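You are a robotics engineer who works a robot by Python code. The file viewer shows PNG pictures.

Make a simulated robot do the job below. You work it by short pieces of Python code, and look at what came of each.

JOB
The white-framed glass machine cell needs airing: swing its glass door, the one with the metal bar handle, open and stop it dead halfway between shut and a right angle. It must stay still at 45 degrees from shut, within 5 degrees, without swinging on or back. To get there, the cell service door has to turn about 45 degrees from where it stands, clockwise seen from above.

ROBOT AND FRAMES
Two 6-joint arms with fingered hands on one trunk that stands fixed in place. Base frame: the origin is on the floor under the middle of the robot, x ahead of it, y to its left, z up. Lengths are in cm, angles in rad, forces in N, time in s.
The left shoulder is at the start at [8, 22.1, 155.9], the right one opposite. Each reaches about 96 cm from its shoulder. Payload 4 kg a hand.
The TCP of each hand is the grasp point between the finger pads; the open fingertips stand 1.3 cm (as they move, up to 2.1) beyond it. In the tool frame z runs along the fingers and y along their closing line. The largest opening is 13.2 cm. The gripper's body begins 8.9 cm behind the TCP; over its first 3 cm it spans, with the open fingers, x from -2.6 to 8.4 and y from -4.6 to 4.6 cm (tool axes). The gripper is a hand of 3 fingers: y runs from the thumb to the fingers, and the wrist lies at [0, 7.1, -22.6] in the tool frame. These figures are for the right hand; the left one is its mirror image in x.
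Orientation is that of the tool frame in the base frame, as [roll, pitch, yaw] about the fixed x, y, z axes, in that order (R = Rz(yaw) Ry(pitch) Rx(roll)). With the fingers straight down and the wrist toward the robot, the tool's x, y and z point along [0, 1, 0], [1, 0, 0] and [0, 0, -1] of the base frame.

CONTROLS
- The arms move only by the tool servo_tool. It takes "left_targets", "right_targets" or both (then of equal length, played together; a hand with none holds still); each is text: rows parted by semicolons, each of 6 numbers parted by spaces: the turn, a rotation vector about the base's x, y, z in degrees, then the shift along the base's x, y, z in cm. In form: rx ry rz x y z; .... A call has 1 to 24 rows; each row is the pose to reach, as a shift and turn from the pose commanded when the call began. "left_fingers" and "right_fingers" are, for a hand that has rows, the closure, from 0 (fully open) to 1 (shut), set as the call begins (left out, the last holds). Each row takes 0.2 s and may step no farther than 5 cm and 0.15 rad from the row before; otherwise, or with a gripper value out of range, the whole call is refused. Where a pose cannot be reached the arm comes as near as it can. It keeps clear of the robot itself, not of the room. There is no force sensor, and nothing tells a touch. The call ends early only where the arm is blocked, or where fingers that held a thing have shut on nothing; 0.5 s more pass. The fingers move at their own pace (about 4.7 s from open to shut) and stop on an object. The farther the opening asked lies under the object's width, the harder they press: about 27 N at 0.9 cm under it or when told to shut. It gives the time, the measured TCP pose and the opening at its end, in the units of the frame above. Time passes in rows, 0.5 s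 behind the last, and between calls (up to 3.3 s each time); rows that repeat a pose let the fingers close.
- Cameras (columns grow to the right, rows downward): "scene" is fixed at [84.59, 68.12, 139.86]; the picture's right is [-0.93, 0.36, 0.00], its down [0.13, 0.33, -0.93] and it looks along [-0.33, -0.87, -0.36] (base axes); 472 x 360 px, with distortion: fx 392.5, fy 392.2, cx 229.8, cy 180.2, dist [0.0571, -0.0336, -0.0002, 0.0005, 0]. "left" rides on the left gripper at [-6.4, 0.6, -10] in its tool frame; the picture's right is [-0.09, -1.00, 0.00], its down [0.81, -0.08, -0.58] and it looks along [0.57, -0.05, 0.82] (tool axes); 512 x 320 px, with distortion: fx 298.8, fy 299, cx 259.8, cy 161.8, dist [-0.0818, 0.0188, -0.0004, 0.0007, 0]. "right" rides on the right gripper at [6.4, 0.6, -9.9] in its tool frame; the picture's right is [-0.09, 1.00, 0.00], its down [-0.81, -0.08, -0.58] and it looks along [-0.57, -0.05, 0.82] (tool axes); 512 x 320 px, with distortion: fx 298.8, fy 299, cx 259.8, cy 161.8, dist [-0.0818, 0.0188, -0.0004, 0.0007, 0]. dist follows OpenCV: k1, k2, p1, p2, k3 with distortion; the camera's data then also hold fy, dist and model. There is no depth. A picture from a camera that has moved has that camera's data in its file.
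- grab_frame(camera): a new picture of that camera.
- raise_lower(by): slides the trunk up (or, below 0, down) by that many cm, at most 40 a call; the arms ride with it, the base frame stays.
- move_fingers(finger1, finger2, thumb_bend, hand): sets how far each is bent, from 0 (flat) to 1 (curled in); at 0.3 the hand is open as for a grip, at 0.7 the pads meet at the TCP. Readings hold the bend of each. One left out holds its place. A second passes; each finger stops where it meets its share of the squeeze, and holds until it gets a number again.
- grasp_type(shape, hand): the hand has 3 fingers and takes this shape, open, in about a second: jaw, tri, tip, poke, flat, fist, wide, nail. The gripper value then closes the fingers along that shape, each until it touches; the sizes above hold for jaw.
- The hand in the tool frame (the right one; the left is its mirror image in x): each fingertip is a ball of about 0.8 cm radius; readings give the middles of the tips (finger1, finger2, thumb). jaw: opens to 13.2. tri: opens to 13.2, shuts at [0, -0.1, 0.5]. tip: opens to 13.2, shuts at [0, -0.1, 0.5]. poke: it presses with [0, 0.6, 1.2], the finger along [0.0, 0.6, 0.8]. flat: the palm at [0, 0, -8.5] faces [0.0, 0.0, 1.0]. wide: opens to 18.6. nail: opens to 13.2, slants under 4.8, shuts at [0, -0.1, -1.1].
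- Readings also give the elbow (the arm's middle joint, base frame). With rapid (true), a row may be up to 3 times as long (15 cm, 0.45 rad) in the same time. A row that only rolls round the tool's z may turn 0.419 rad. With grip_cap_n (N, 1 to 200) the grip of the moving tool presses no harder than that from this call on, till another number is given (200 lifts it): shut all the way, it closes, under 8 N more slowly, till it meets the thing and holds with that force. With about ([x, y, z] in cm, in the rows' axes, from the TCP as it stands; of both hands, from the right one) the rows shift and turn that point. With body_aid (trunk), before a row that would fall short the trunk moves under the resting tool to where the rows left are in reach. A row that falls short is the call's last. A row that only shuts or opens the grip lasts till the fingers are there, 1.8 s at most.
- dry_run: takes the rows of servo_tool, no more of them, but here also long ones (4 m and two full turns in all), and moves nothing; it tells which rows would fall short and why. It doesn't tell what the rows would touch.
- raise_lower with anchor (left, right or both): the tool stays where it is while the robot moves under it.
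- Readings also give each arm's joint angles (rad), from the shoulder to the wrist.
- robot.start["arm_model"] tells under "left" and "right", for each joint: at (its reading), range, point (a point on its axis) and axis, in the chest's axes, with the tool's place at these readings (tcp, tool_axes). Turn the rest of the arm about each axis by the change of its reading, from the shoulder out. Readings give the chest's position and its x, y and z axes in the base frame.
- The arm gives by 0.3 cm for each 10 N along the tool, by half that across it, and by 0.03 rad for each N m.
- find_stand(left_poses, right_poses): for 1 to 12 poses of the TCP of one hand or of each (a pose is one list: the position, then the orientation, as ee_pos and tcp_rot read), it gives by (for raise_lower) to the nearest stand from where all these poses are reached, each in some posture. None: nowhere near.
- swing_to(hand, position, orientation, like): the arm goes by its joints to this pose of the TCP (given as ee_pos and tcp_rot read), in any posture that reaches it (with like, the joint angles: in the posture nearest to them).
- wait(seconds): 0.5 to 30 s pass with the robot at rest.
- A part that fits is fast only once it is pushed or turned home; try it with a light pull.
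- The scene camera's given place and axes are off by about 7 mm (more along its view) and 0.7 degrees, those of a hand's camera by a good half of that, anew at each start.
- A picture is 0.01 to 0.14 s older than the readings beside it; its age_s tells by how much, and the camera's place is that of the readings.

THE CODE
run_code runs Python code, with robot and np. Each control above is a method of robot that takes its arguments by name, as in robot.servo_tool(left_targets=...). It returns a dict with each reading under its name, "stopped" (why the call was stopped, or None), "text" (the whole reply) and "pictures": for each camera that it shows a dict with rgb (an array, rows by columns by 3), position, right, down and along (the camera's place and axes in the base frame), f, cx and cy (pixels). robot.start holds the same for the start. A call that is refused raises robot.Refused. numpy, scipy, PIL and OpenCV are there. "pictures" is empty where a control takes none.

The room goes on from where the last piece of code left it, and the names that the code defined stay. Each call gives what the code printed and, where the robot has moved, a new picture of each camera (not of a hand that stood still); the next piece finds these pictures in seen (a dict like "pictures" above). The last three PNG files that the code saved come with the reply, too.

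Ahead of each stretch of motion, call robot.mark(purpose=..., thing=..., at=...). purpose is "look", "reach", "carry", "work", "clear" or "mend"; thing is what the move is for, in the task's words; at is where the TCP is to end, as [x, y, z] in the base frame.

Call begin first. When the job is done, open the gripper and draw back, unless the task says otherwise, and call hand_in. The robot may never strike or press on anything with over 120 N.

Request:
begin()

```text
The code runs in /workdir/runs/start0.
t: 0.0
left_ee_pos: [60.05, 22.12, 94.17]
left_tcp_rot: [-3.14, 0.0, 1.57]
left_opening: 13.15
left_shape: jaw
left_bend: [0.3, 0.3, 0.3]
left_fingertips: [[-1.22, 7.41, 0.45], [1.2, 7.37, 0.53], [-0.02, -7.48, 0.34]]
left_joint angles: [0.0, 0.679, 0.0, 0.646, 0.0, -2.019, 0.0]
left_elbow: [34.27, 22.0, 128.84]
right_ee_pos: [60.04, -22.06, 94.18]
right_tcp_rot: [-3.139, 0.001, 1.57]
right_opening: 13.19
right_shape: jaw
right_bend: [0.3, 0.3, 0.3]
right_fingertips: [[1.25, 7.36, 0.51], [-1.27, 7.37, 0.5], [0.02, -7.54, 0.39]]
right_joint angles: [0.0, 0.677, 0.0, 0.649, 0.0, -2.023, 0.0]
right_elbow: [34.53, -22.32, 129.0]
trunk travel left (down, up): [-81.1, 2.9]
chest position: [0.59, 0.04, 155.83]
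chest axes: [[1.0, 0.0, -0.0036], [0.0, 1.0, 0.0], [0.0036, 0.0, 1.0]]
at 0 s; pictures: scene, right, left
```

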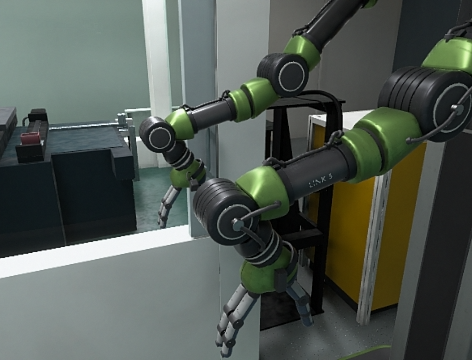

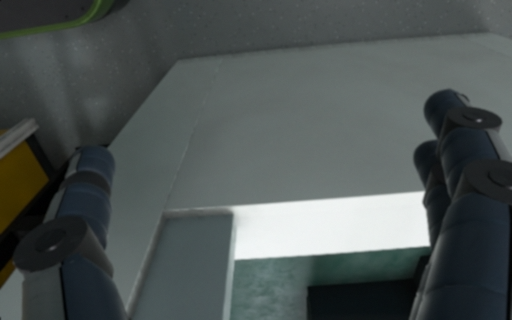

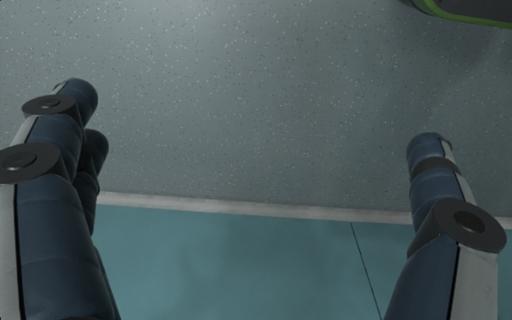

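```python
import cv2, json
from PIL import Image
s=robot.start
print({k:v for k,v in s.items() if k not in('pictures','text')})
for k,p in s['pictures'].items():
    print(k,{a:b for a,b in p.items() if a!='rgb'})
    Image.fromarray(p['rgb']).resize((p['rgb'].shape[1]*3,p['rgb'].shape[0]*3),Image.LANCZOS).save(k+'0.png')
```

```text
{'stopped': None, 't': 0.0, 'left_ee_pos': [60.05, 22.12, 94.17], 'left_tcp_rot': [-3.14, 0.0, 1.57], 'left_opening': 13.15, 'left_shape': 'jaw', 'left_bend': [0.3, 0.3, 0.3], 'left_fingertips': [[-1.22, 7.41, 0.45], [1.2, 7.37, 0.53], [-0.02, -7.48, 0.34]], 'left_joint angles': [0.0, 0.679, 0.0, 0.646, 0.0, -2.019, 0.0], 'left_elbow': [34.27, 22.0, 128.84], 'right_ee_pos': [60.04, -22.06, 94.18], 'right_tcp_rot': [-3.139, 0.001, 1.57], 'right_opening': 13.19, 'right_shape': 'jaw', 'right_bend': [0.3, 0.3, 0.3], 'right_fingertips': [[1.25, 7.36, 0.51], [-1.27, 7.37, 0.5], [0.02, -7.54, 0.39]], 'right_joint angles': [0.0, 0.677, 0.0, 0.649, 0.0, -2.023, 0.0], 'right_elbow': [34.53, -22.32, 129.0], 'trunk travel left (down, up)': [-81.1, 2.9], 'chest position': [0.59, 0.04, 155.83], 'chest axes': [[1.0, 0.0, -0.0036], [0.0, 1.0, 0.0], [0.0036, 0.0, 1.0]], 'arm_model': {'left': {'at': [0.0, 0.67823, 0.0, 0.64525, 0.0, -2.01917, 0.00017], 'range': [[-1.8675, 1.8675], [-1.15192, 2.16421], [0.0, 0.0], [0.03491, 2.56563], [-2.86234, 2.86234], [-2.00713, 2.00713], [-3.00197, 3.00197]], 'point': [[7.4, 22.08, 10.4], [7.44, 22.08, 0.04], [14.53, 22.08, -8.69], [34.02, 22.08, -26.68], [43.72, 22.08, -33.01], [66.29, 22.09, -38.62], [61.83, 22.08, -44.01]], 'axis': [[-0.0036, 0.0, 1.0], [0.0, -1.0, 0.0], [0.0, 0.0, 0.0], [0.0, -1.0, 0.0], [-0.9705, 0.0, 0.2412], [0.0001, -1.0, 0.0001], [0.6382, 0.0001, 0.7699]], 'slides': [False, False, False, False, False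, False, False], 'tcp': [59.36, 22.09, -61.22], 'tool_axes': [[-0.0002, 1.0, 0.0], [1.0, 0.0002, 0.006], [0.006, 0.0, -1.0]]}, 'right': {'at': [0.0, 0.67701, 0.0, 0.64961, 0.0, -2.02231, 0.0], 'range': [[-1.8675, 1.8675], [-1.15192, 2.16421], [0.0, 0.0], [0.03491, 2.56563], [-2.86234, 2.86234], [-2.00713, 2.00713], [-3.00197, 3.00197]], 'point': [[7.4, -22.08, 10.4], [7.44, -22.08, 0.04], [14.52, -22.08, -8.7], [33.99, -22.08, -26.71], [43.71, -22.08, -33.01], [66.3, -22.08, -38.55], [61.83, -22.08, -43.94]], 'axis': [[0.0036, 0.0, -1.0], [0.0, -1.0, 0.0], [0.0, 0.0, 0.0], [0.0, -1.0, 0.0], [0.9712, 0.0, -0.2383], [0.0, -1.0, 0.0001], [-0.6382, 0.0, -0.7699]], 'slides': [False, False, False, False, False, False, False], 'tcp': [59.36, -22.08, -61.15], 'tool_axes': [[0.0, 1.0, -0.0001], [1.0, 0.0, 0.0059], [0.0059, -0.0001, -1.0]]}}}
scene {'position': array([ 84.59,  68.12, 139.86]), 'right': array([-0.9346,  0.3556,  0.    ]), 'down': array([ 0.127 ,  0.3337, -0.9341]), 'along': array([-0.3322, -0.873 , -0.3571]), 'f': 392.5, 'cx': 229.8, 'cy': 180.2, 'fy': 392.2, 'dist': array([ 0.0571, -0.0336, -0.0002,  0.0005,  0.    ]), 'model': 'radial', 'age_s': 0.024}
right {'position': array([ 60.69, -15.62, 104.22]), 'right': array([ 0.9957, -0.0925, -0.0011]), 'down': array([-0.0749, -0.8136,  0.5765]), 'along': array([-0.0542, -0.574 , -0.8171]), 'f': 298.8, 'cx': 259.8, 'cy': 161.8, 'fy': 299.0, 'dist': array([-0.0818,  0.0188, -0.0004,  0.0007,  0.    ]), 'model': 'radial', 'age_s': 0.041}
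left {'position': array([ 60.78,  15.57, 104.26]), 'right': array([-0.9957, -0.0925,  0.0011]), 'down': array([-0.0749,  0.8143,  0.5755]), 'along': array([-0.0542,  0.573 , -0.8178]), 'f': 298.8, 'cx': 259.8, 'cy': 161.8, 'fy': 299.0, 'dist': array([-0.0818,  0.0188, -0.0004,  0.0007,  0.    ]), 'model': 'radial', 'age_s': 0.019}
at 0 s; pictures: scene0.png, right0.png, left0.png
```

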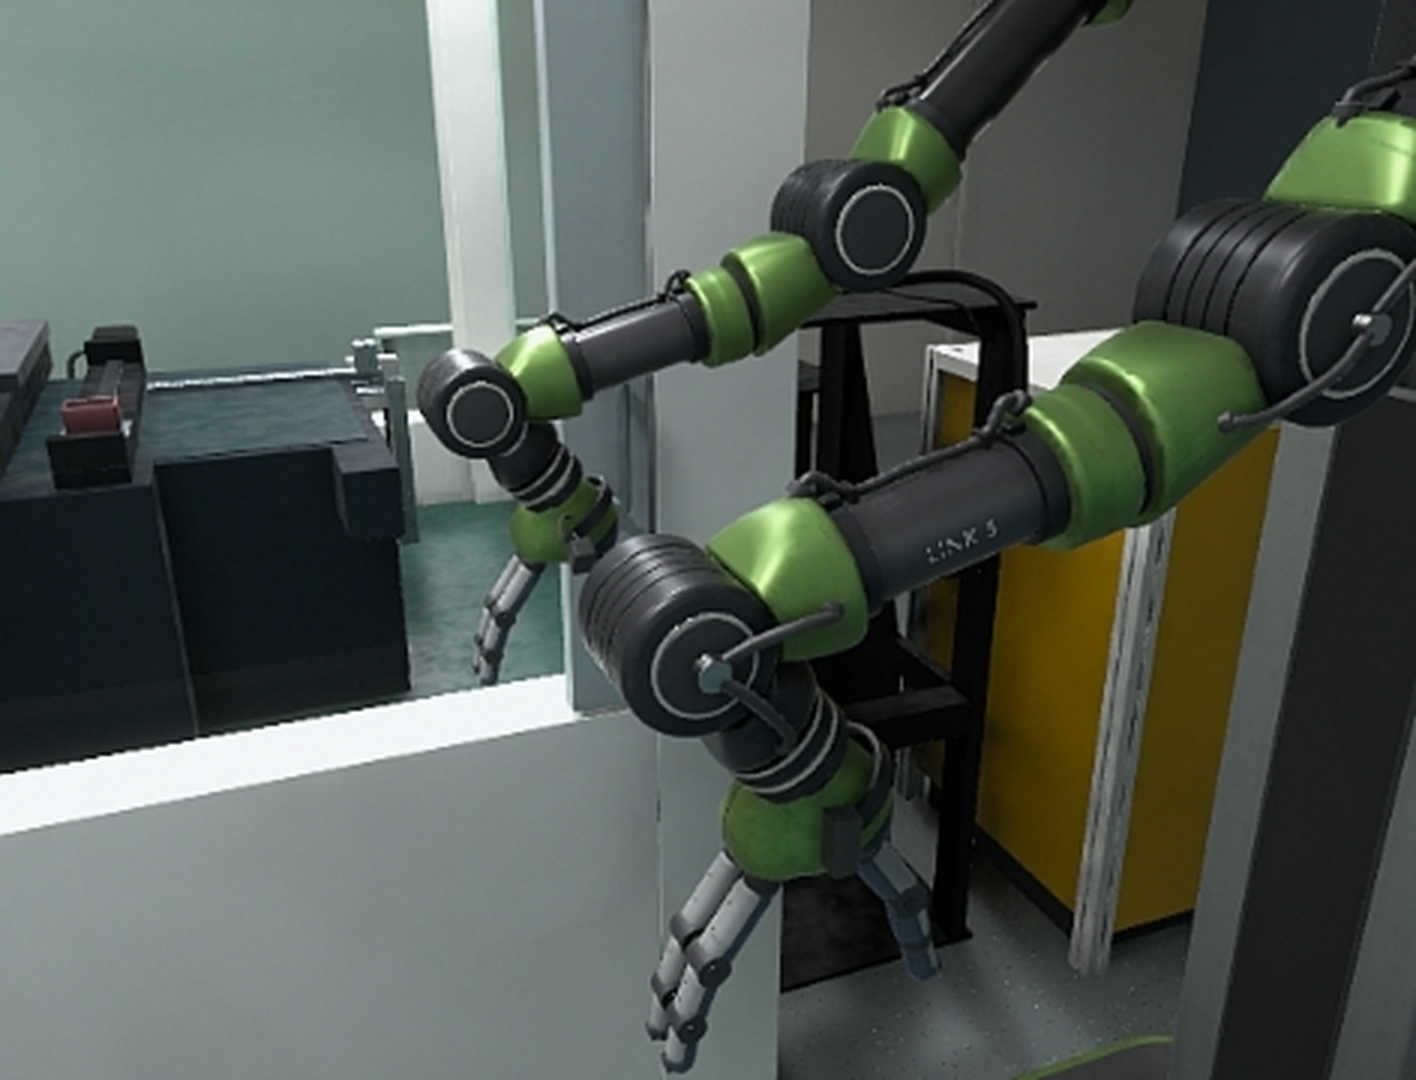

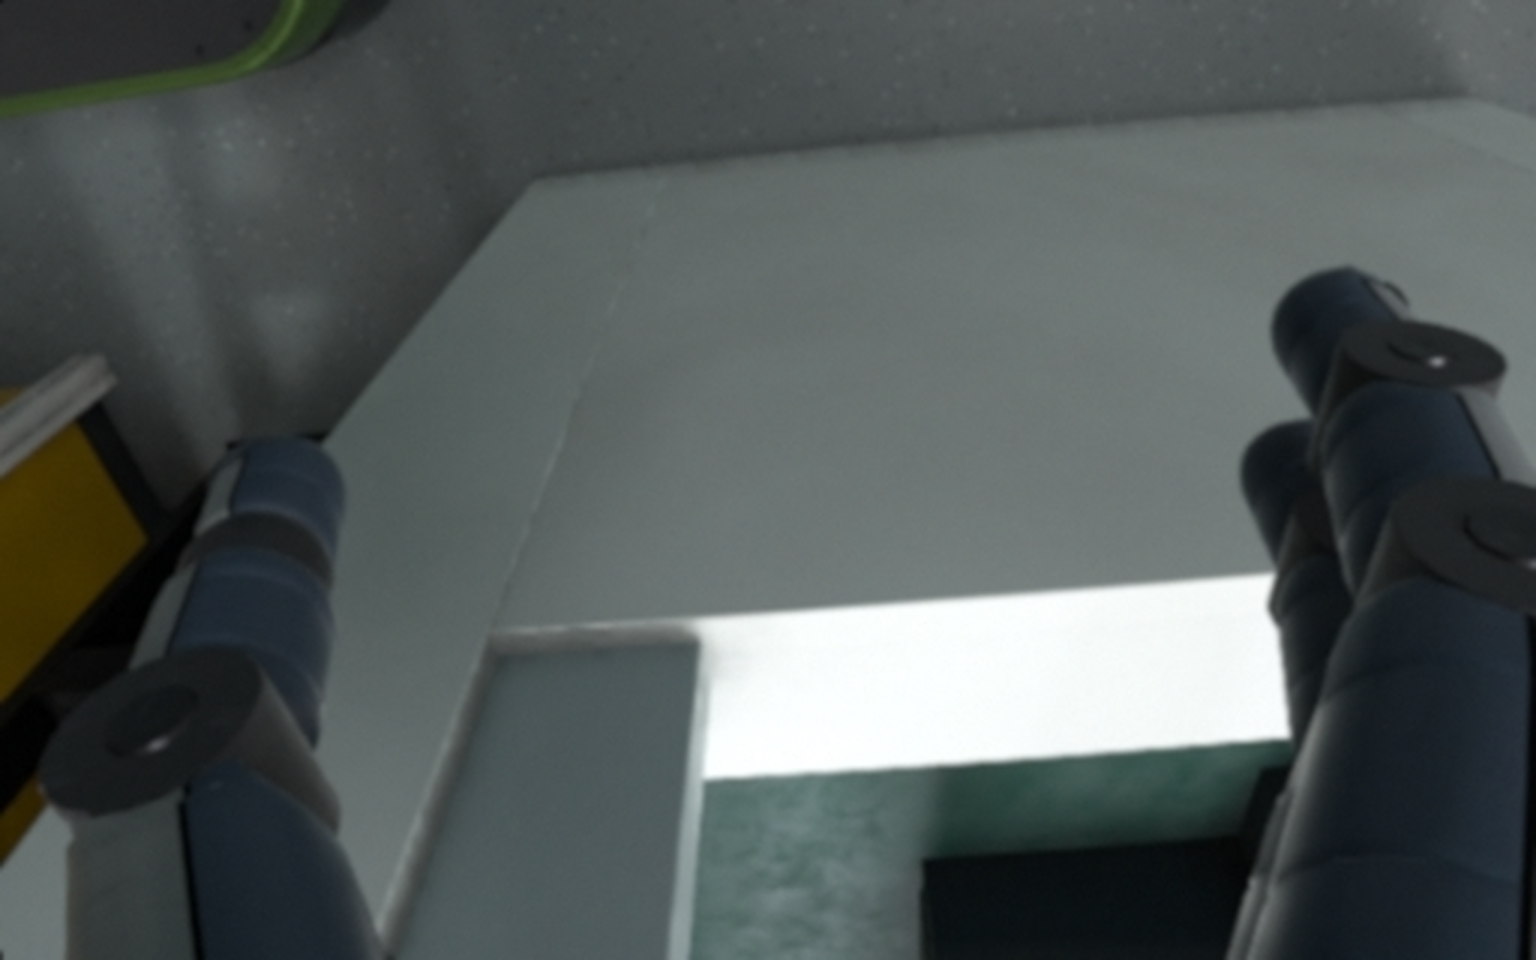

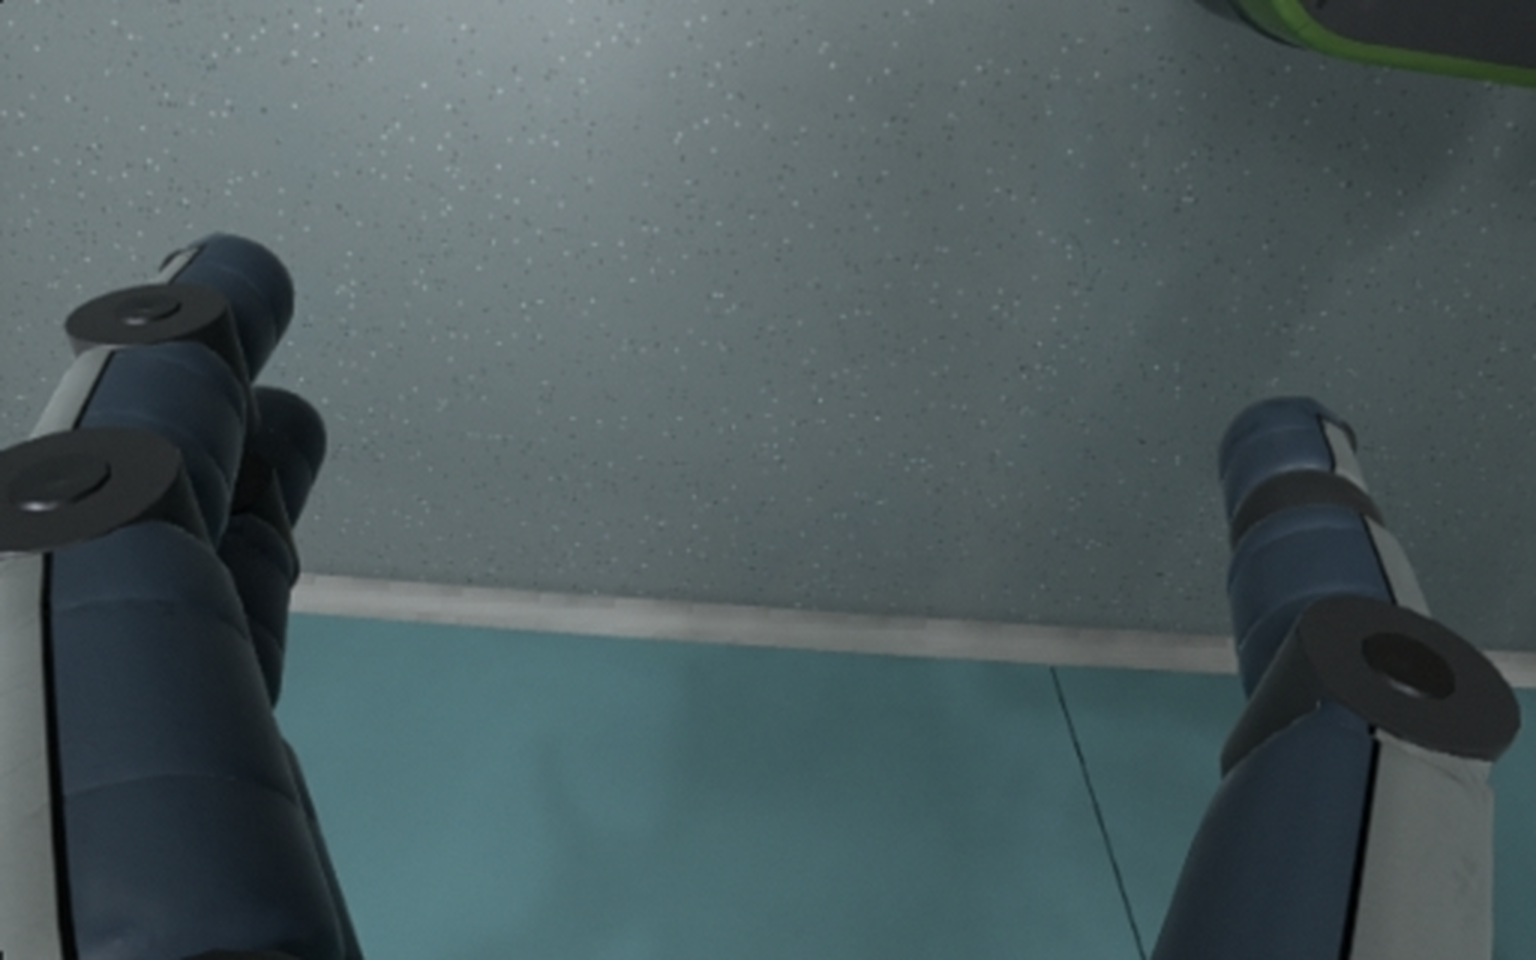

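```python
from scipy.spatial.transform import Rotation as Rot
def K(p): return np.array([[p['f'],0,p['cx']],[0,p.get('fy',p['f']),p['cy']],[0,0,1]])
def ray(p,u,v):
    x,y=cv2.undistortPoints(np.array([[[u,v]]],float),K(p),np.array(p['dist']))[0,0]
    d=x*np.array(p['right'])+y*np.array(p['down'])+np.array(p['along'])
    return np.array(p['position'],float),d/np.linalg.norm(d)
def hit(p,u,v,ax,val):
    o,d=ray(p,u,v); return o+d*(val-o[ax])/d[ax]
def proj(p,P):
    P=np.atleast_2d(np.array(P,float))-p['position']
    c=np.stack([P@p['right'],P@p['down'],P@p['along']],1)
    return cv2.projectPoints(c,np.zeros(3),np.zeros(3),K(p),np.array(p['dist']))[0][:,0]
def tri(*rs):
    A=np.zeros((3,3));b=np.zeros(3)
    for o,d in rs:
        M=np.eye(3)-np.outer(d,d);A+=M;b+=M@o
    x=np.linalg.solve(A,b)
    return x,[np.linalg.norm(np.cross(x-o,d)) for o,d in rs]
def z3(u,v,k=3): return ((u+.5)/k-.5,(v+.5)/k-.5)
def crop(p,x0,y0,x1,y1,k,name,gain=1):
    a=p['rgb'][y0:y1,x0:x1].astype(float)*gain
    Image.fromarray(a.clip(0,255).astype('uint8')).resize(((x1-x0)*k,(y1-y0)*k),Image.BICUBIC).save(name)
S0=s['pictures']['scene'];R0=s['pictures']['right'];L0=s['pictures']['left']
np.set_printoptions(precision=2,suppress=True)
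for uv in[(535,180),(668,170),(1000,138),(1380,105),(1470,98)]: print(hit(R0,*z3(*uv),2,0))
print(tri(ray(R0,*z3(700,635)),ray(S0,*z3(577,713))))
for uv in[(300,575),(1230,635)]: print(hit(L0,*z3(*uv),2,0))
crop(S0,160,0,280,130,8,'c1.png');crop(S0,160,110,280,260,8,'c2.png')
```

```text
[ 29.4  -42.89   0.  ]
[ 45.01 -43.35   0.  ]
[ 82.95 -43.13   0.  ]
[126.33 -42.42   0.  ]
[136.83 -42.26   0.  ]
(array([ 54.94, -43.65,  75.57]), [np.float64(0.49426718619749166), np.float64(0.49426718619749094)])
[127.38 112.47   0.  ]
[-22.83 111.7    0.  ]
at 0 s; pictures: c1.png, c2.png
```

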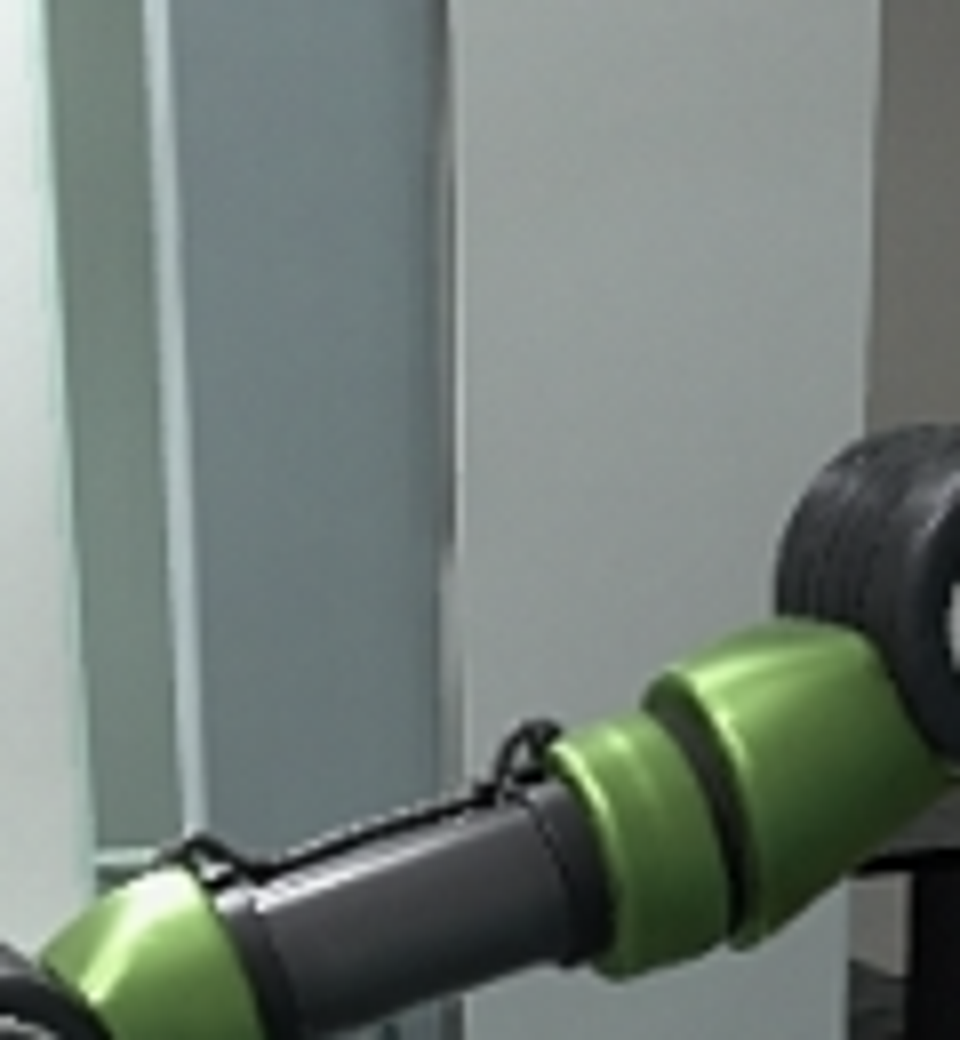

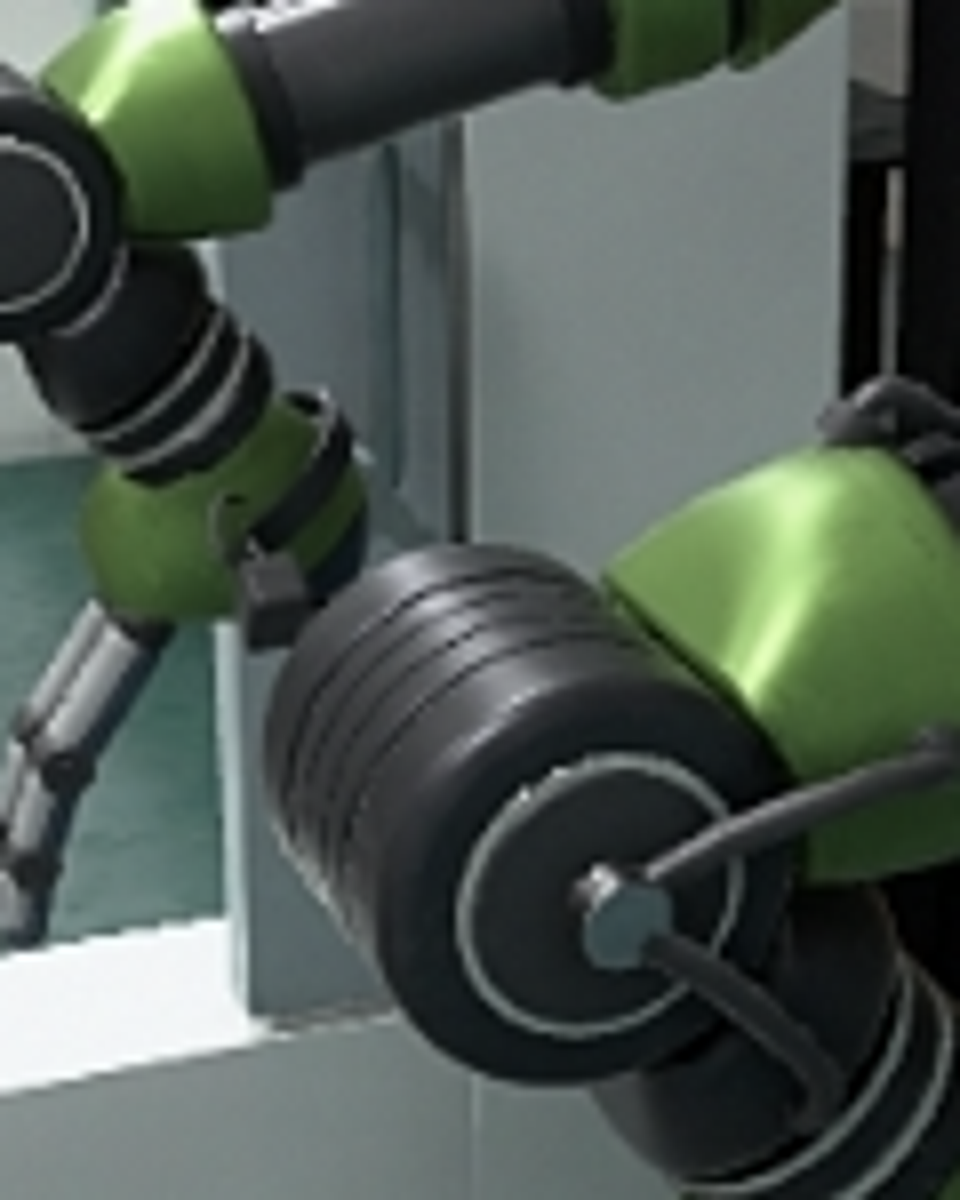

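```python
def avg(cam,n=8):
    ps=[robot.grab_frame(camera=cam)['pictures'][cam] for _ in range(n)]
    p=dict(ps[-1]);p['rgb']=np.mean([q['rgb'].astype(float) for q in ps],0);return p
S0a=avg('scene');R0a=avg('right')
def enh(p,x0,y0,x1,y1,k,name,clip=3):
    a=p['rgb'][y0:y1,x0:x1].astype(np.float32)
    a=cv2.resize(a,None,fx=k,fy=k,interpolation=cv2.INTER_CUBIC).clip(0,255).astype('uint8')
    l=cv2.cvtColor(a,cv2.COLOR_RGB2LAB);l[...,0]=cv2.createCLAHE(clip,(4,4)).apply(l[...,0])
    Image.fromarray(cv2.cvtColor(l,cv2.COLOR_LAB2RGB)).save(name)
enh(S0a,0,0,290,300,4,'c1.png');enh(R0a,0,0,512,320,3,'c2.png')
for uv in[(535,0),(547,0),(645,0),(808,0),(577,713),(0,833),(0,0),(635,410),(635,510)]: print(uv,hit(S0,*z3(*uv),1,-43.3))
for uv in[(490,632),(700,620),(700,645),(705,778),(1270,575),(1285,740)]: print(uv,hit(R0,*z3(*uv),2,75.6))
```

```text
(535, 0) [ 56.73 -43.3  146.94]
(547, 0) [ 55.65 -43.3  146.97]
(645, 0) [ 46.58 -43.3  147.19]
(808, 0) [ 30.31 -43.3  147.53]
(577, 713) [ 55.54 -43.3   75.89]
(0, 833) [111.19 -43.3   74.5 ]
(0, 0) [ 98.   -43.3  145.68]
(635, 410) [ 48.24 -43.3  109.49]
(635, 510) [ 48.43 -43.3   98.7 ]
(490, 632) [ 45.12 -42.47  75.6 ]
(700, 620) [ 54.62 -42.53  75.6 ]
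(700, 645) [ 54.4  -44.05  75.6 ]
(705, 778) [ 53.24 -53.61  75.6 ]
(1270, 575) [ 79.35 -42.31  75.6 ]
(1285, 740) [ 82.8  -53.74  75.6 ]
at 0 s; pictures: c1.png, c2.png
```

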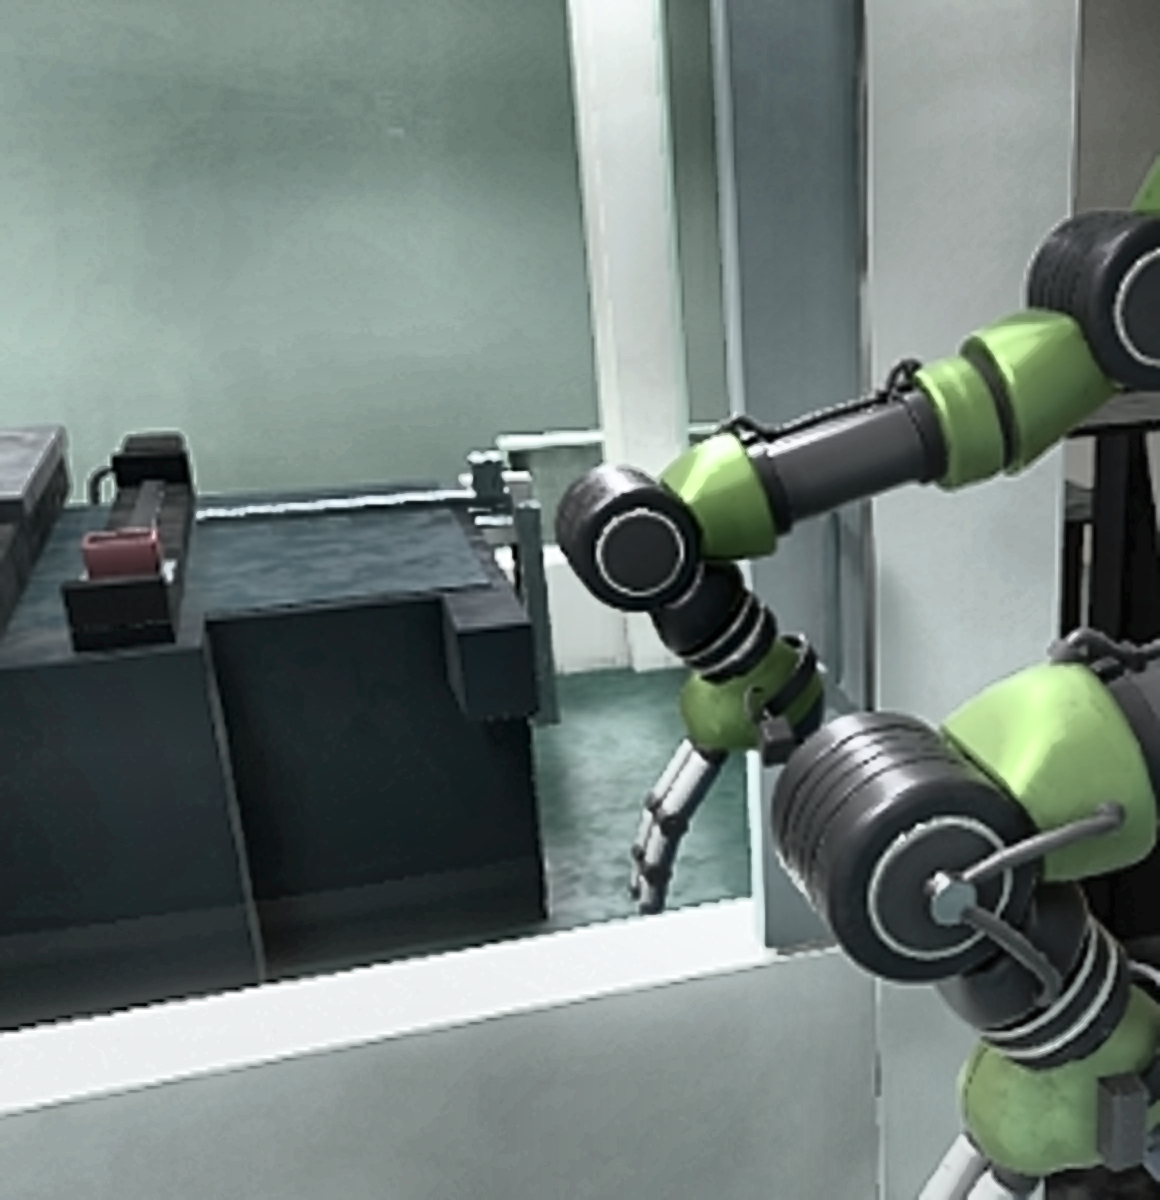

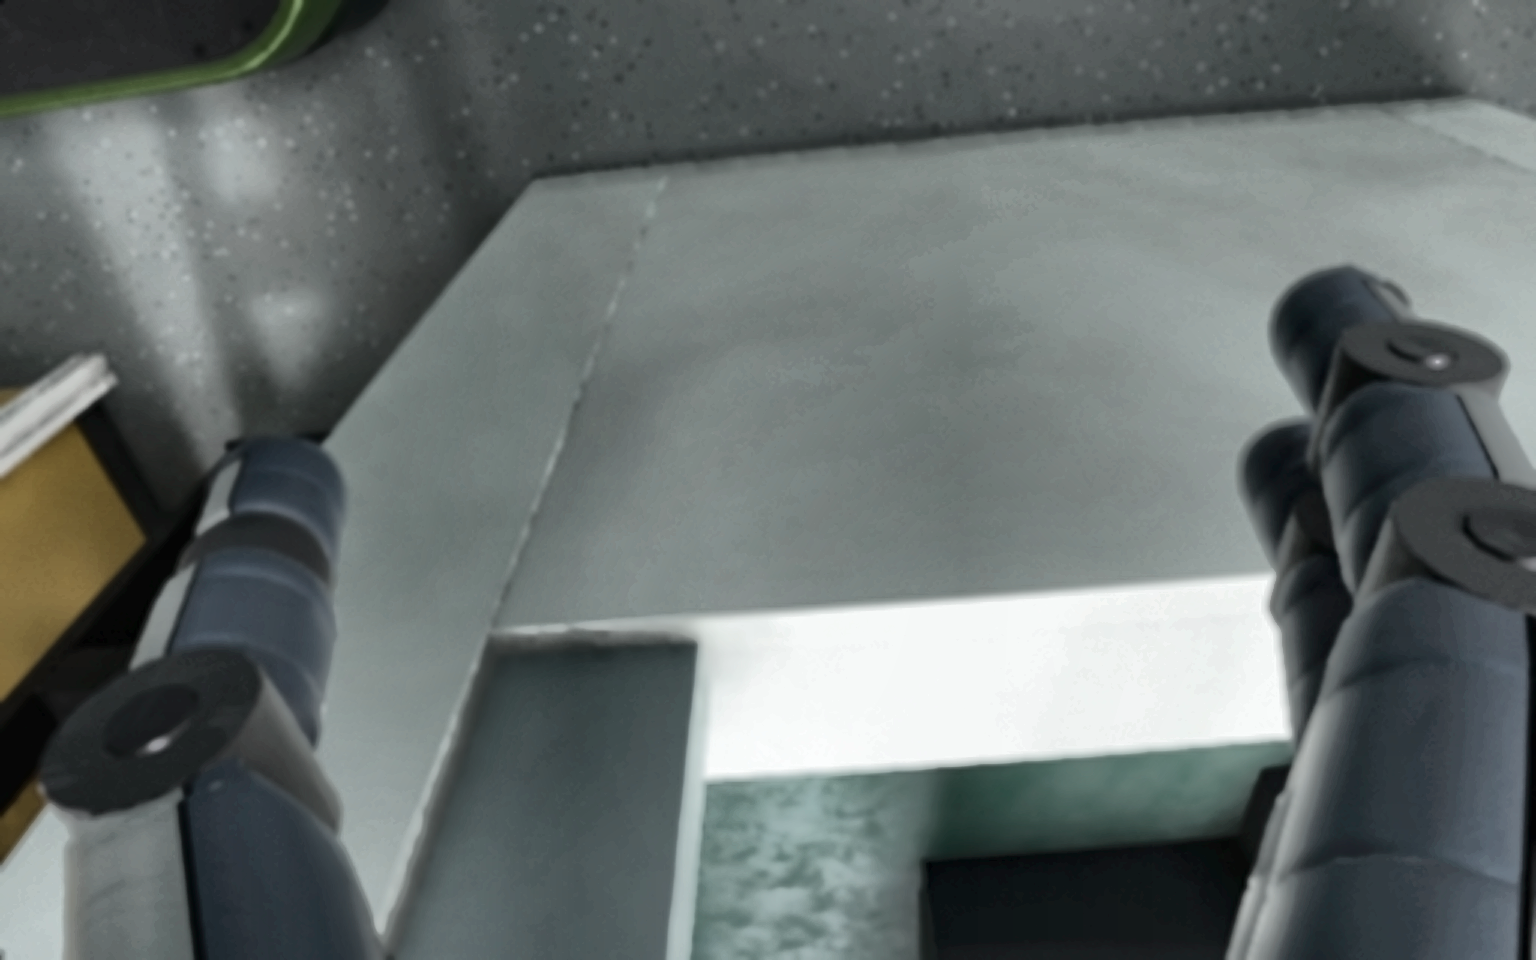

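```python
S0a=avg('scene',16)
def stretch(p,x0,y0,x1,y1,k,name,lo,hi):
    a=p['rgb'][y0:y1,x0:x1].astype(np.float32)
    a=cv2.resize(a,None,fx=k,fy=k,interpolation=cv2.INTER_CUBIC)
    Image.fromarray(((a-lo)/(hi-lo)*255).clip(0,255).astype('uint8')).save(name)
stretch(S0a,175,80,235,190,11,'c1.png',40,160)
```

```text
at 0 s; pictures: c1.png
```

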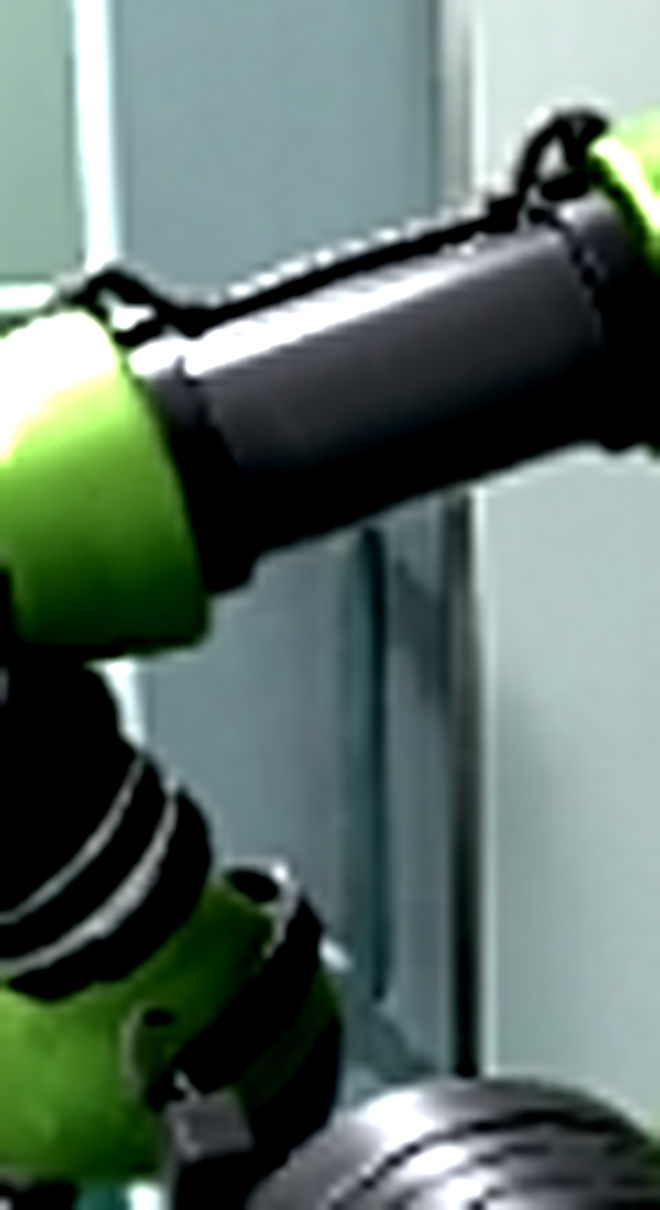

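```python
from scipy.optimize import least_squares
for y in(-42,-40,-38): print(hit(S0,208,128,1,y),hit(S0,208.5,171,1,y))
for z in (0,20,30):print('base',hit(R0,*z3(270,62),2,z),hit(R0,*z3(385,0),2,z),hit(S0,*z3(1170,1040),2,z),hit(S0,*z3(1020,1078),2,z))
print('yellow',hit(R0,*z3(110,370),2,0),hit(S0,*z3(1090,972),2,0))
AM=s['arm_model']
def fk(side,q,chest):
    m=AM[side];R=np.eye(3);t=np.zeros(3);pts=[]
    for i in range(7):
        p=np.array(m['point'][i]);a=np.array(m['axis'][i]);pts.append(R@p+t+chest)
        if np.linalg.norm(a)<.1: continue
        Ri=Rot.from_rotvec(a/np.linalg.norm(a)*(q[i]-m['at'][i])).as_matrix()
        t=t+R@(p-Ri@p);R=R@Ri
    return R@np.array(m['tcp'])+t+chest,R@np.array(m['tool_axes']).T,np.array(pts)
IDX=[0,1,3,4,5,6]
def ik(side,P,R,chest,q0):
    def full(x):
        q=np.zeros(7);q[IDX]=x;return q
    def f(x):
        p,r,_=fk(side,full(x),chest)
        return np.r_[p-P,30*Rot.from_matrix(r@R.T).as_rotvec()]
    r=least_squares(f,np.array(q0)[IDX]);return full(r.x),np.linalg.norm(r.fun)
def Rz(a): return Rot.from_euler('z',a,degrees=True).as_matrix()
def ori(az,pitch,opt='B'):
    a,p=np.radians([az,pitch]);z=np.array([np.cos(a)*np.cos(p),np.sin(a)*np.cos(p),-np.sin(p)])
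    y=np.array([np.sin(a),-np.cos(a),0])*(1 if opt=='B' else -1)
    return np.stack([np.cross(y,z),y,z],1)
H=np.array([126,-44,0.]);G=np.array([50.5,-40,106])
for zc in(116,122,128):
  for pitch in(0,15):
    for sk0,sk1 in((10,35),(25,35)):
        q=np.array([-.8,1,0,1.4,0,-.5,1.57]);print('zc',zc,'pitch',pitch,sk0,sk1)
        for th in(0,11,22,34,45):
            P=H+Rz(-th)@(G-H);R=ori(-90-th+sk0+(sk1-sk0)*th/45,pitch)
            q,e=ik('left',P,R,np.array([.6,0,zc]),q);pts=fk('left',q,np.array([.6,0,zc]))[2]
            print('  ',th,q,round(e,2),pts[3],pts[5])
```

```text
[ 49.66 -42.   112.49] [ 49.79 -42.    98.85]
[ 50.3  -40.   112.99] [ 50.42 -40.    99.6 ]
[ 50.93 -38.   113.48] [ 51.05 -38.   100.34]
base [  2.97 -26.7    0.  ] [ 17.87 -22.29   0.  ] [-37.88 -42.61   0.  ] [-11.32 -44.27   0.  ]
base [ 14.05 -24.57  20.  ] [ 26.09 -21.01  20.  ] [-20.36 -26.78  20.  ] [  2.4 -28.2  20. ]
base [ 19.59 -23.51  30.  ] [ 30.2  -20.37  30.  ] [-11.61 -18.86  30.  ] [  9.25 -20.16  30.  ]
yellow [-35.37 -61.2    0.  ] [-36.11 -59.34   0.  ]
zc 116 pitch 0 10 35
   0 [-0.92  0.57  0.    1.71 -0.33 -0.74  4.96] 0.0 [22.38  3.53 86.53] [ 39.63 -19.01 105.99]
   11 [-0.63  0.4   0.    2.    0.2  -0.85  4.58] 0.0 [22.87 11.35 83.1 ] [ 43.6   -3.83 105.98]
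   22 [-0.27  0.4   0.    2.01  0.74 -0.99  4.24] 0.0 [25.61 17.3  83.04] [ 50.34  10.52 105.98]
   34 [ 0.05  0.58  0.    1.68  1.19 -1.15  3.92] 0.0 [31.98 23.24 86.95] [ 60.61  24.63 105.98]
   45 [ 0.21  0.94  0.    1.    1.45 -1.28  3.53] 0.0 [39.89 28.79 97.03] [ 72.39  35.65 105.98]
zc 116 pitch 0 25 35
   0 [-1.04  0.57  0.    1.71 -0.81 -0.9   5.29] 0.0 [20.11  1.92 86.57] [ 34.57 -22.54 105.99]
   11 [-0.73  0.37  0.    2.07 -0.19 -0.87  4.84] 0.0 [20.82 10.74 82.45] [ 39.49  -6.03 105.98]
   22 [-0.31  0.35  0.    2.09  0.53 -0.95  4.38] 0.0 [23.78 17.03 82.17] [ 47.4    9.37 105.98]
   34 [ 0.04  0.55  0.    1.74  1.12 -1.11  3.97] 0.0 [31.03 23.06 86.19] [ 59.15  24.26 105.98]
   45 [ 0.21  0.94  0.    1.    1.45 -1.28  3.53] 0.0 [39.89 28.79 97.03] [ 72.39  35.65 105.98]
zc 116 pitch 15 10 35
   0 [-0.92  0.68  0.    1.72 -0.27 -1.05  4.73] 0.0 [24.12  0.98 89.26] [ 39.76 -19.76 111.82]
   11 [-0.64  0.53  0.    2.02  0.13 -1.18  4.47] 0.0 [25.87  8.81 85.6 ] [ 43.67  -4.59 111.82]
   22 [-0.28  0.52  0.    2.03  0.58 -1.27  4.23] 0.0 [29.15 15.96 85.43] [ 50.35   9.76 111.82]
   34 [ 0.03  0.68  0.    1.72  0.99 -1.34  3.93] 0.0 [34.56 22.98 89.28] [ 60.55  23.87 111.82]
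   45 [ 0.2   1.    0.    1.07  1.23 -1.37  3.53] 0.0 [40.97 28.64 98.93] [ 72.26  34.9  111.82]
zc 116 pitch 15 25 35
   0 [-1.04  0.68  0.    1.71 -0.67 -1.16  4.99] 0.0 [21.67 -0.78 89.35] [ 34.89 -23.23 111.83]
   11 [-0.74  0.5   0.    2.08 -0.18 -1.21  4.64] 0.0 [23.85  7.77 84.96] [ 39.71  -6.76 111.82]
   22 [-0.33  0.48  0.    2.12  0.4  -1.26  4.34] 0.0 [27.65 15.42 84.55] [ 47.51   8.61 111.82]
   34 [ 0.03  0.65  0.    1.77  0.92 -1.32  3.98] 0.0 [33.8  22.79 88.54] [ 59.13  23.5  111.82]
   45 [ 0.2   1.    0.    1.07  1.23 -1.37  3.53] 0.0 [40.97 28.64 98.93] [ 72.26  34.9  111.82]
zc 122 pitch 0 10 35
   0 [-0.92  0.49  0.    1.65 -0.39 -0.61  5.04] 0.0 [20.88  5.48 90.73] [ 39.63 -19.01 105.99]
   11 [-0.63  0.31  0.    1.94  0.24 -0.69  4.53] 0.0 [20.2  13.29 87.46] [ 43.6   -3.83 105.98]
   22 [-0.27  0.3   0.    1.95  0.83 -0.87  4.1 ] 0.0 [22.4  18.18 87.41] [ 50.34  10.52 105.98]
   34 [ 0.05  0.51  0.    1.62  1.25 -1.1   3.78] 0.0 [29.6  23.12 91.15] [ 60.61  24.63 105.98]
   45 [ 0.21  0.89  0.    0.91  1.49 -1.26  3.39] 0.0 [ 39.    28.6  101.57] [ 72.39  35.65 105.98]
zc 122 pitch 0 25 35
   0 [-1.04  0.49  0.    1.65 -4.04  0.8   8.58] 0.0 [18.86  4.02 90.78] [ 34.56 -22.56 105.99]
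   11 [-0.73  0.26  0.    2.   -3.36  0.71  8.03] 0.0 [18.21 13.09 86.88] [ 39.48  -6.05 105.99]
   22 [-0.31  0.25  0.    2.03 -2.54  0.81  7.41] 0.0 [20.34 18.14 86.63] [ 47.39   9.36 106.  ]
   34 [ 0.04  0.47  0.    1.68 -1.95  1.06  6.97] 0.0 [28.5  22.95 90.4 ] [ 59.14  24.26 106.  ]
   45 [ 0.21  0.89  0.    0.91 -1.65  1.26  6.53] 0.0 [ 39.01  28.6  101.58] [ 72.4   35.66 106.  ]
zc 122 pitch 15 10 35
   0 [-0.92  0.58  0.    1.68 -0.3  -0.92  4.78] 0.0 [22.48  3.14 92.83] [ 39.76 -19.76 111.82]
   11 [-0.64  0.41  0.    1.98  0.14 -1.03  4.45] 0.0 [22.93 11.01 89.23] [ 43.67  -4.59 111.82]
   22 [-0.28  0.4   0.    2.    0.62 -1.15  4.14] 0.0 [25.57 17.   89.06] [ 50.34   9.76 111.82]
   34 [ 0.03  0.58  0.    1.68  1.02 -1.27  3.81] 0.0 [31.86 22.89 92.84] [ 60.54  23.87 111.82]
   45 [ 0.2   0.93  0.    1.02  1.25 -1.34  3.42] 0.0 [ 39.74  28.4  102.65] [ 72.26  34.9  111.82]
zc 122 pitch 15 25 35
   0 [-1.04  0.58  0.    1.68 -0.71 -1.06  5.08] 0.0 [20.3   1.53 92.92] [ 34.89 -23.23 111.83]
   11 [-0.74  0.38  0.    2.04 -0.19 -1.06  4.67] 0.0 [20.97 10.4  88.62] [ 39.71  -6.76 111.82]
   22 [-0.33  0.35  0.    2.08  0.43 -1.12  4.27] 0.0 [23.81 16.73 88.23] [ 47.51   8.61 111.82]
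   34 [ 0.03  0.55  0.    1.74  0.95 -1.24  3.87] 0.0 [30.93 22.71 92.11] [ 59.13  23.5  111.82]
   45 [ 0.2   0.93  0.    1.02  1.25 -1.34  3.42] 0.0 [ 39.74  28.4  102.65] [ 72.26  34.9  111.82]
zc 128 pitch 0 10 35
   0 [-0.92  0.43  0.    1.56 -0.5  -0.47  5.17] 0.0 [19.7   7.02 95.52] [ 39.63 -19.01 105.99]
   11 [-0.63  0.23  0.    1.85  0.3  -0.54  4.45] 0.0 [18.07 14.84 92.44] [ 43.6   -3.83 105.98]
   22 [-0.27  0.23  0.    1.86  0.95 -0.77  3.93] 0.0 [19.85 18.88 92.39] [ 50.34  10.52 105.98]
   34 [ 0.05  0.45  0.    1.53  1.33 -1.06  3.61] 0.0 [27.74 23.03 95.92] [ 60.61  24.63 105.98]
   45 [ 0.21  0.88  0.    0.76  1.55 -1.26  3.22] 0.0 [ 38.74  28.55 107.16] [ 72.39  35.65 105.98]
zc 128 pitch 0 25 35
   0 [-1.04  0.43  0.    1.56 -4.17  0.72  8.76] 0.0 [17.87  5.68 95.56] [ 34.56 -22.56 105.99]
   11 [-0.73  0.19  0.    1.91 -3.42  0.55  8.1 ] 0.0 [16.13 14.95 91.93] [ 39.48  -6.05 105.99]
   22 [-0.31  0.17  0.    1.94 -2.42  0.67  7.25] 0.0 [17.62 19.02 91.72] [ 47.39   9.36 106.  ]
   34 [ 0.04  0.41  0.    1.59 -1.87  1.01  6.8 ] 0.0 [26.51 22.87 95.2 ] [ 59.15  24.26 106.  ]
   45 [ 0.21  0.88  0.    0.76 -1.6   1.26  6.36] 0.0 [ 38.76  28.55 107.18] [ 72.4   35.66 106.  ]
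zc 128 pitch 15 10 35
   0 [-0.92  0.5   0.    1.62 -0.34 -0.79  4.83] 0.0 [21.04  5.04 97.04] [ 39.76 -19.76 111.82]
   11 [-0.64  0.31  0.    1.92  0.16 -0.88  4.42] 0.0 [20.34 12.95 93.6 ] [ 43.67  -4.59 111.82]
   22 [-0.28  0.3   0.    1.94  0.67 -1.02  4.03] 0.0 [22.42 17.92 93.45] [ 50.34   9.76 111.82]
   34 [ 0.03  0.5   0.    1.62  1.06 -1.2   3.68] 0.0 [29.48 22.81 97.05] [ 60.54  23.87 111.82]
   45 [ 0.2   0.88  0.    0.93  1.28 -1.3   3.29] 0.0 [ 38.83  28.22 107.18] [ 72.26  34.9  111.82]
zc 128 pitch 15 25 35
   0 [-1.04  0.51  0.    1.61 -0.77 -0.96  5.19] 0.0 [19.09  3.57 97.13] [ 34.89 -23.23 111.83]
   11 [-0.74  0.28  0.    1.98 -0.21 -0.9   4.71] 0.0 [18.44 12.7  93.05] [ 39.71  -6.76 111.82]
   22 [-0.33  0.25  0.    2.02  0.47 -0.97  4.18] 0.0 [20.44 17.88 92.7 ] [ 47.51   8.61 111.82]
   34 [ 0.03  0.47  0.    1.68  1.   -1.16  3.74] 0.0 [28.41 22.64 96.33] [ 59.13  23.5  111.82]
   45 [ 0.2   0.88  0.    0.93  1.28 -1.3   3.29] 0.0 [ 38.83  28.22 107.18] [ 72.26  34.9  111.82]
at 0 s; pictures: none, as the robot has not moved
```

```python
qL0=np.array(s['left_joint angles']);qR0=np.array(s['right_joint angles'])
for pitch in(40,50):
    q=np.array([-.3,.5,0,1.,0.3,-.8,-1.8])
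    for zc in(156,146,136,126,116):
        c=np.array([.6,0,zc]);q,e=ik('left',np.array([54,-2,106.]),ori(-65,pitch),c,q);pts=fk('left',q,c)[2];print(pitch,zc,q,round(e,2),pts[3],pts[5])
c=np.array([.6,0,155.8])
q,e=ik('right',np.array([36,-22,84.]),fk('right',qR0,c)[1],c,qR0);print(q,e,fk('right',q,c)[2])
```

```text
40 156 [-0.34 -0.11  0.    1.85 -0.05 -0.69 -2.01] 0.0 [  7.92  22.17 118.35] [ 40.29  10.69 120.48]
40 146 [-0.34 -0.05  0.    2.09 -0.04 -0.98 -2.03] 0.0 [  9.92  21.46 108.4 ] [ 40.29  10.69 120.48]
40 136 [-0.34  0.09  0.    2.26 -0.03 -1.3  -2.04] 0.0 [14.91 19.69 99.06] [ 40.29  10.69 120.48]
40 126 [-0.34  0.32  0.    2.35 -0.03 -1.62 -2.05] 0.0 [22.59 16.97 91.65] [ 40.29  10.69 120.48]
40 116 [-0.34  0.61  0.    2.36 -0.03 -1.91 -2.06] 0.0 [31.21 13.93 87.45] [ 40.29  10.69 120.48]
50 156 [-0.4  -0.05  0.    1.87 -0.18 -0.9  -2.  ] 0.0 [ 10.03  21.3  118.41] [ 41.46   8.17 123.27]
50 146 [-0.4   0.03  0.    2.09 -0.15 -1.19 -2.06] 0.0 [ 12.7   20.19 108.69] [ 41.46   8.17 123.27]
50 136 [-0.4   0.19  0.    2.23 -0.14 -1.49 -2.11] 0.0 [18.11 17.93 99.96] [ 41.46   8.17 123.27]
50 126 [-0.39  0.42  0.    2.3  -0.15 -1.79 -2.15] 0.0 [25.58 14.82 93.48] [ 41.46   8.17 123.27]
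50 116 [-0.39  0.71  0.    2.28 -0.16 -2.05 -2.19] 0.0 [33.24 11.63 90.03] [ 41.46   8.17 123.27]
[-0.   -0.04  0.    1.37  0.   -2.03  0.  ] 5.711137319987279e-14 [[  8.   -22.08 166.2 ]
 [  8.04 -22.08 155.84]
 [  7.67 -22.08 144.6 ]
 [ 10.59 -22.07 118.24]
 [ 20.35 -22.05 112.  ]
 [ 42.97 -22.   106.59]
 [ 38.49 -22.   101.21]]
at 0 s; pictures: none, as the robot has not moved
```

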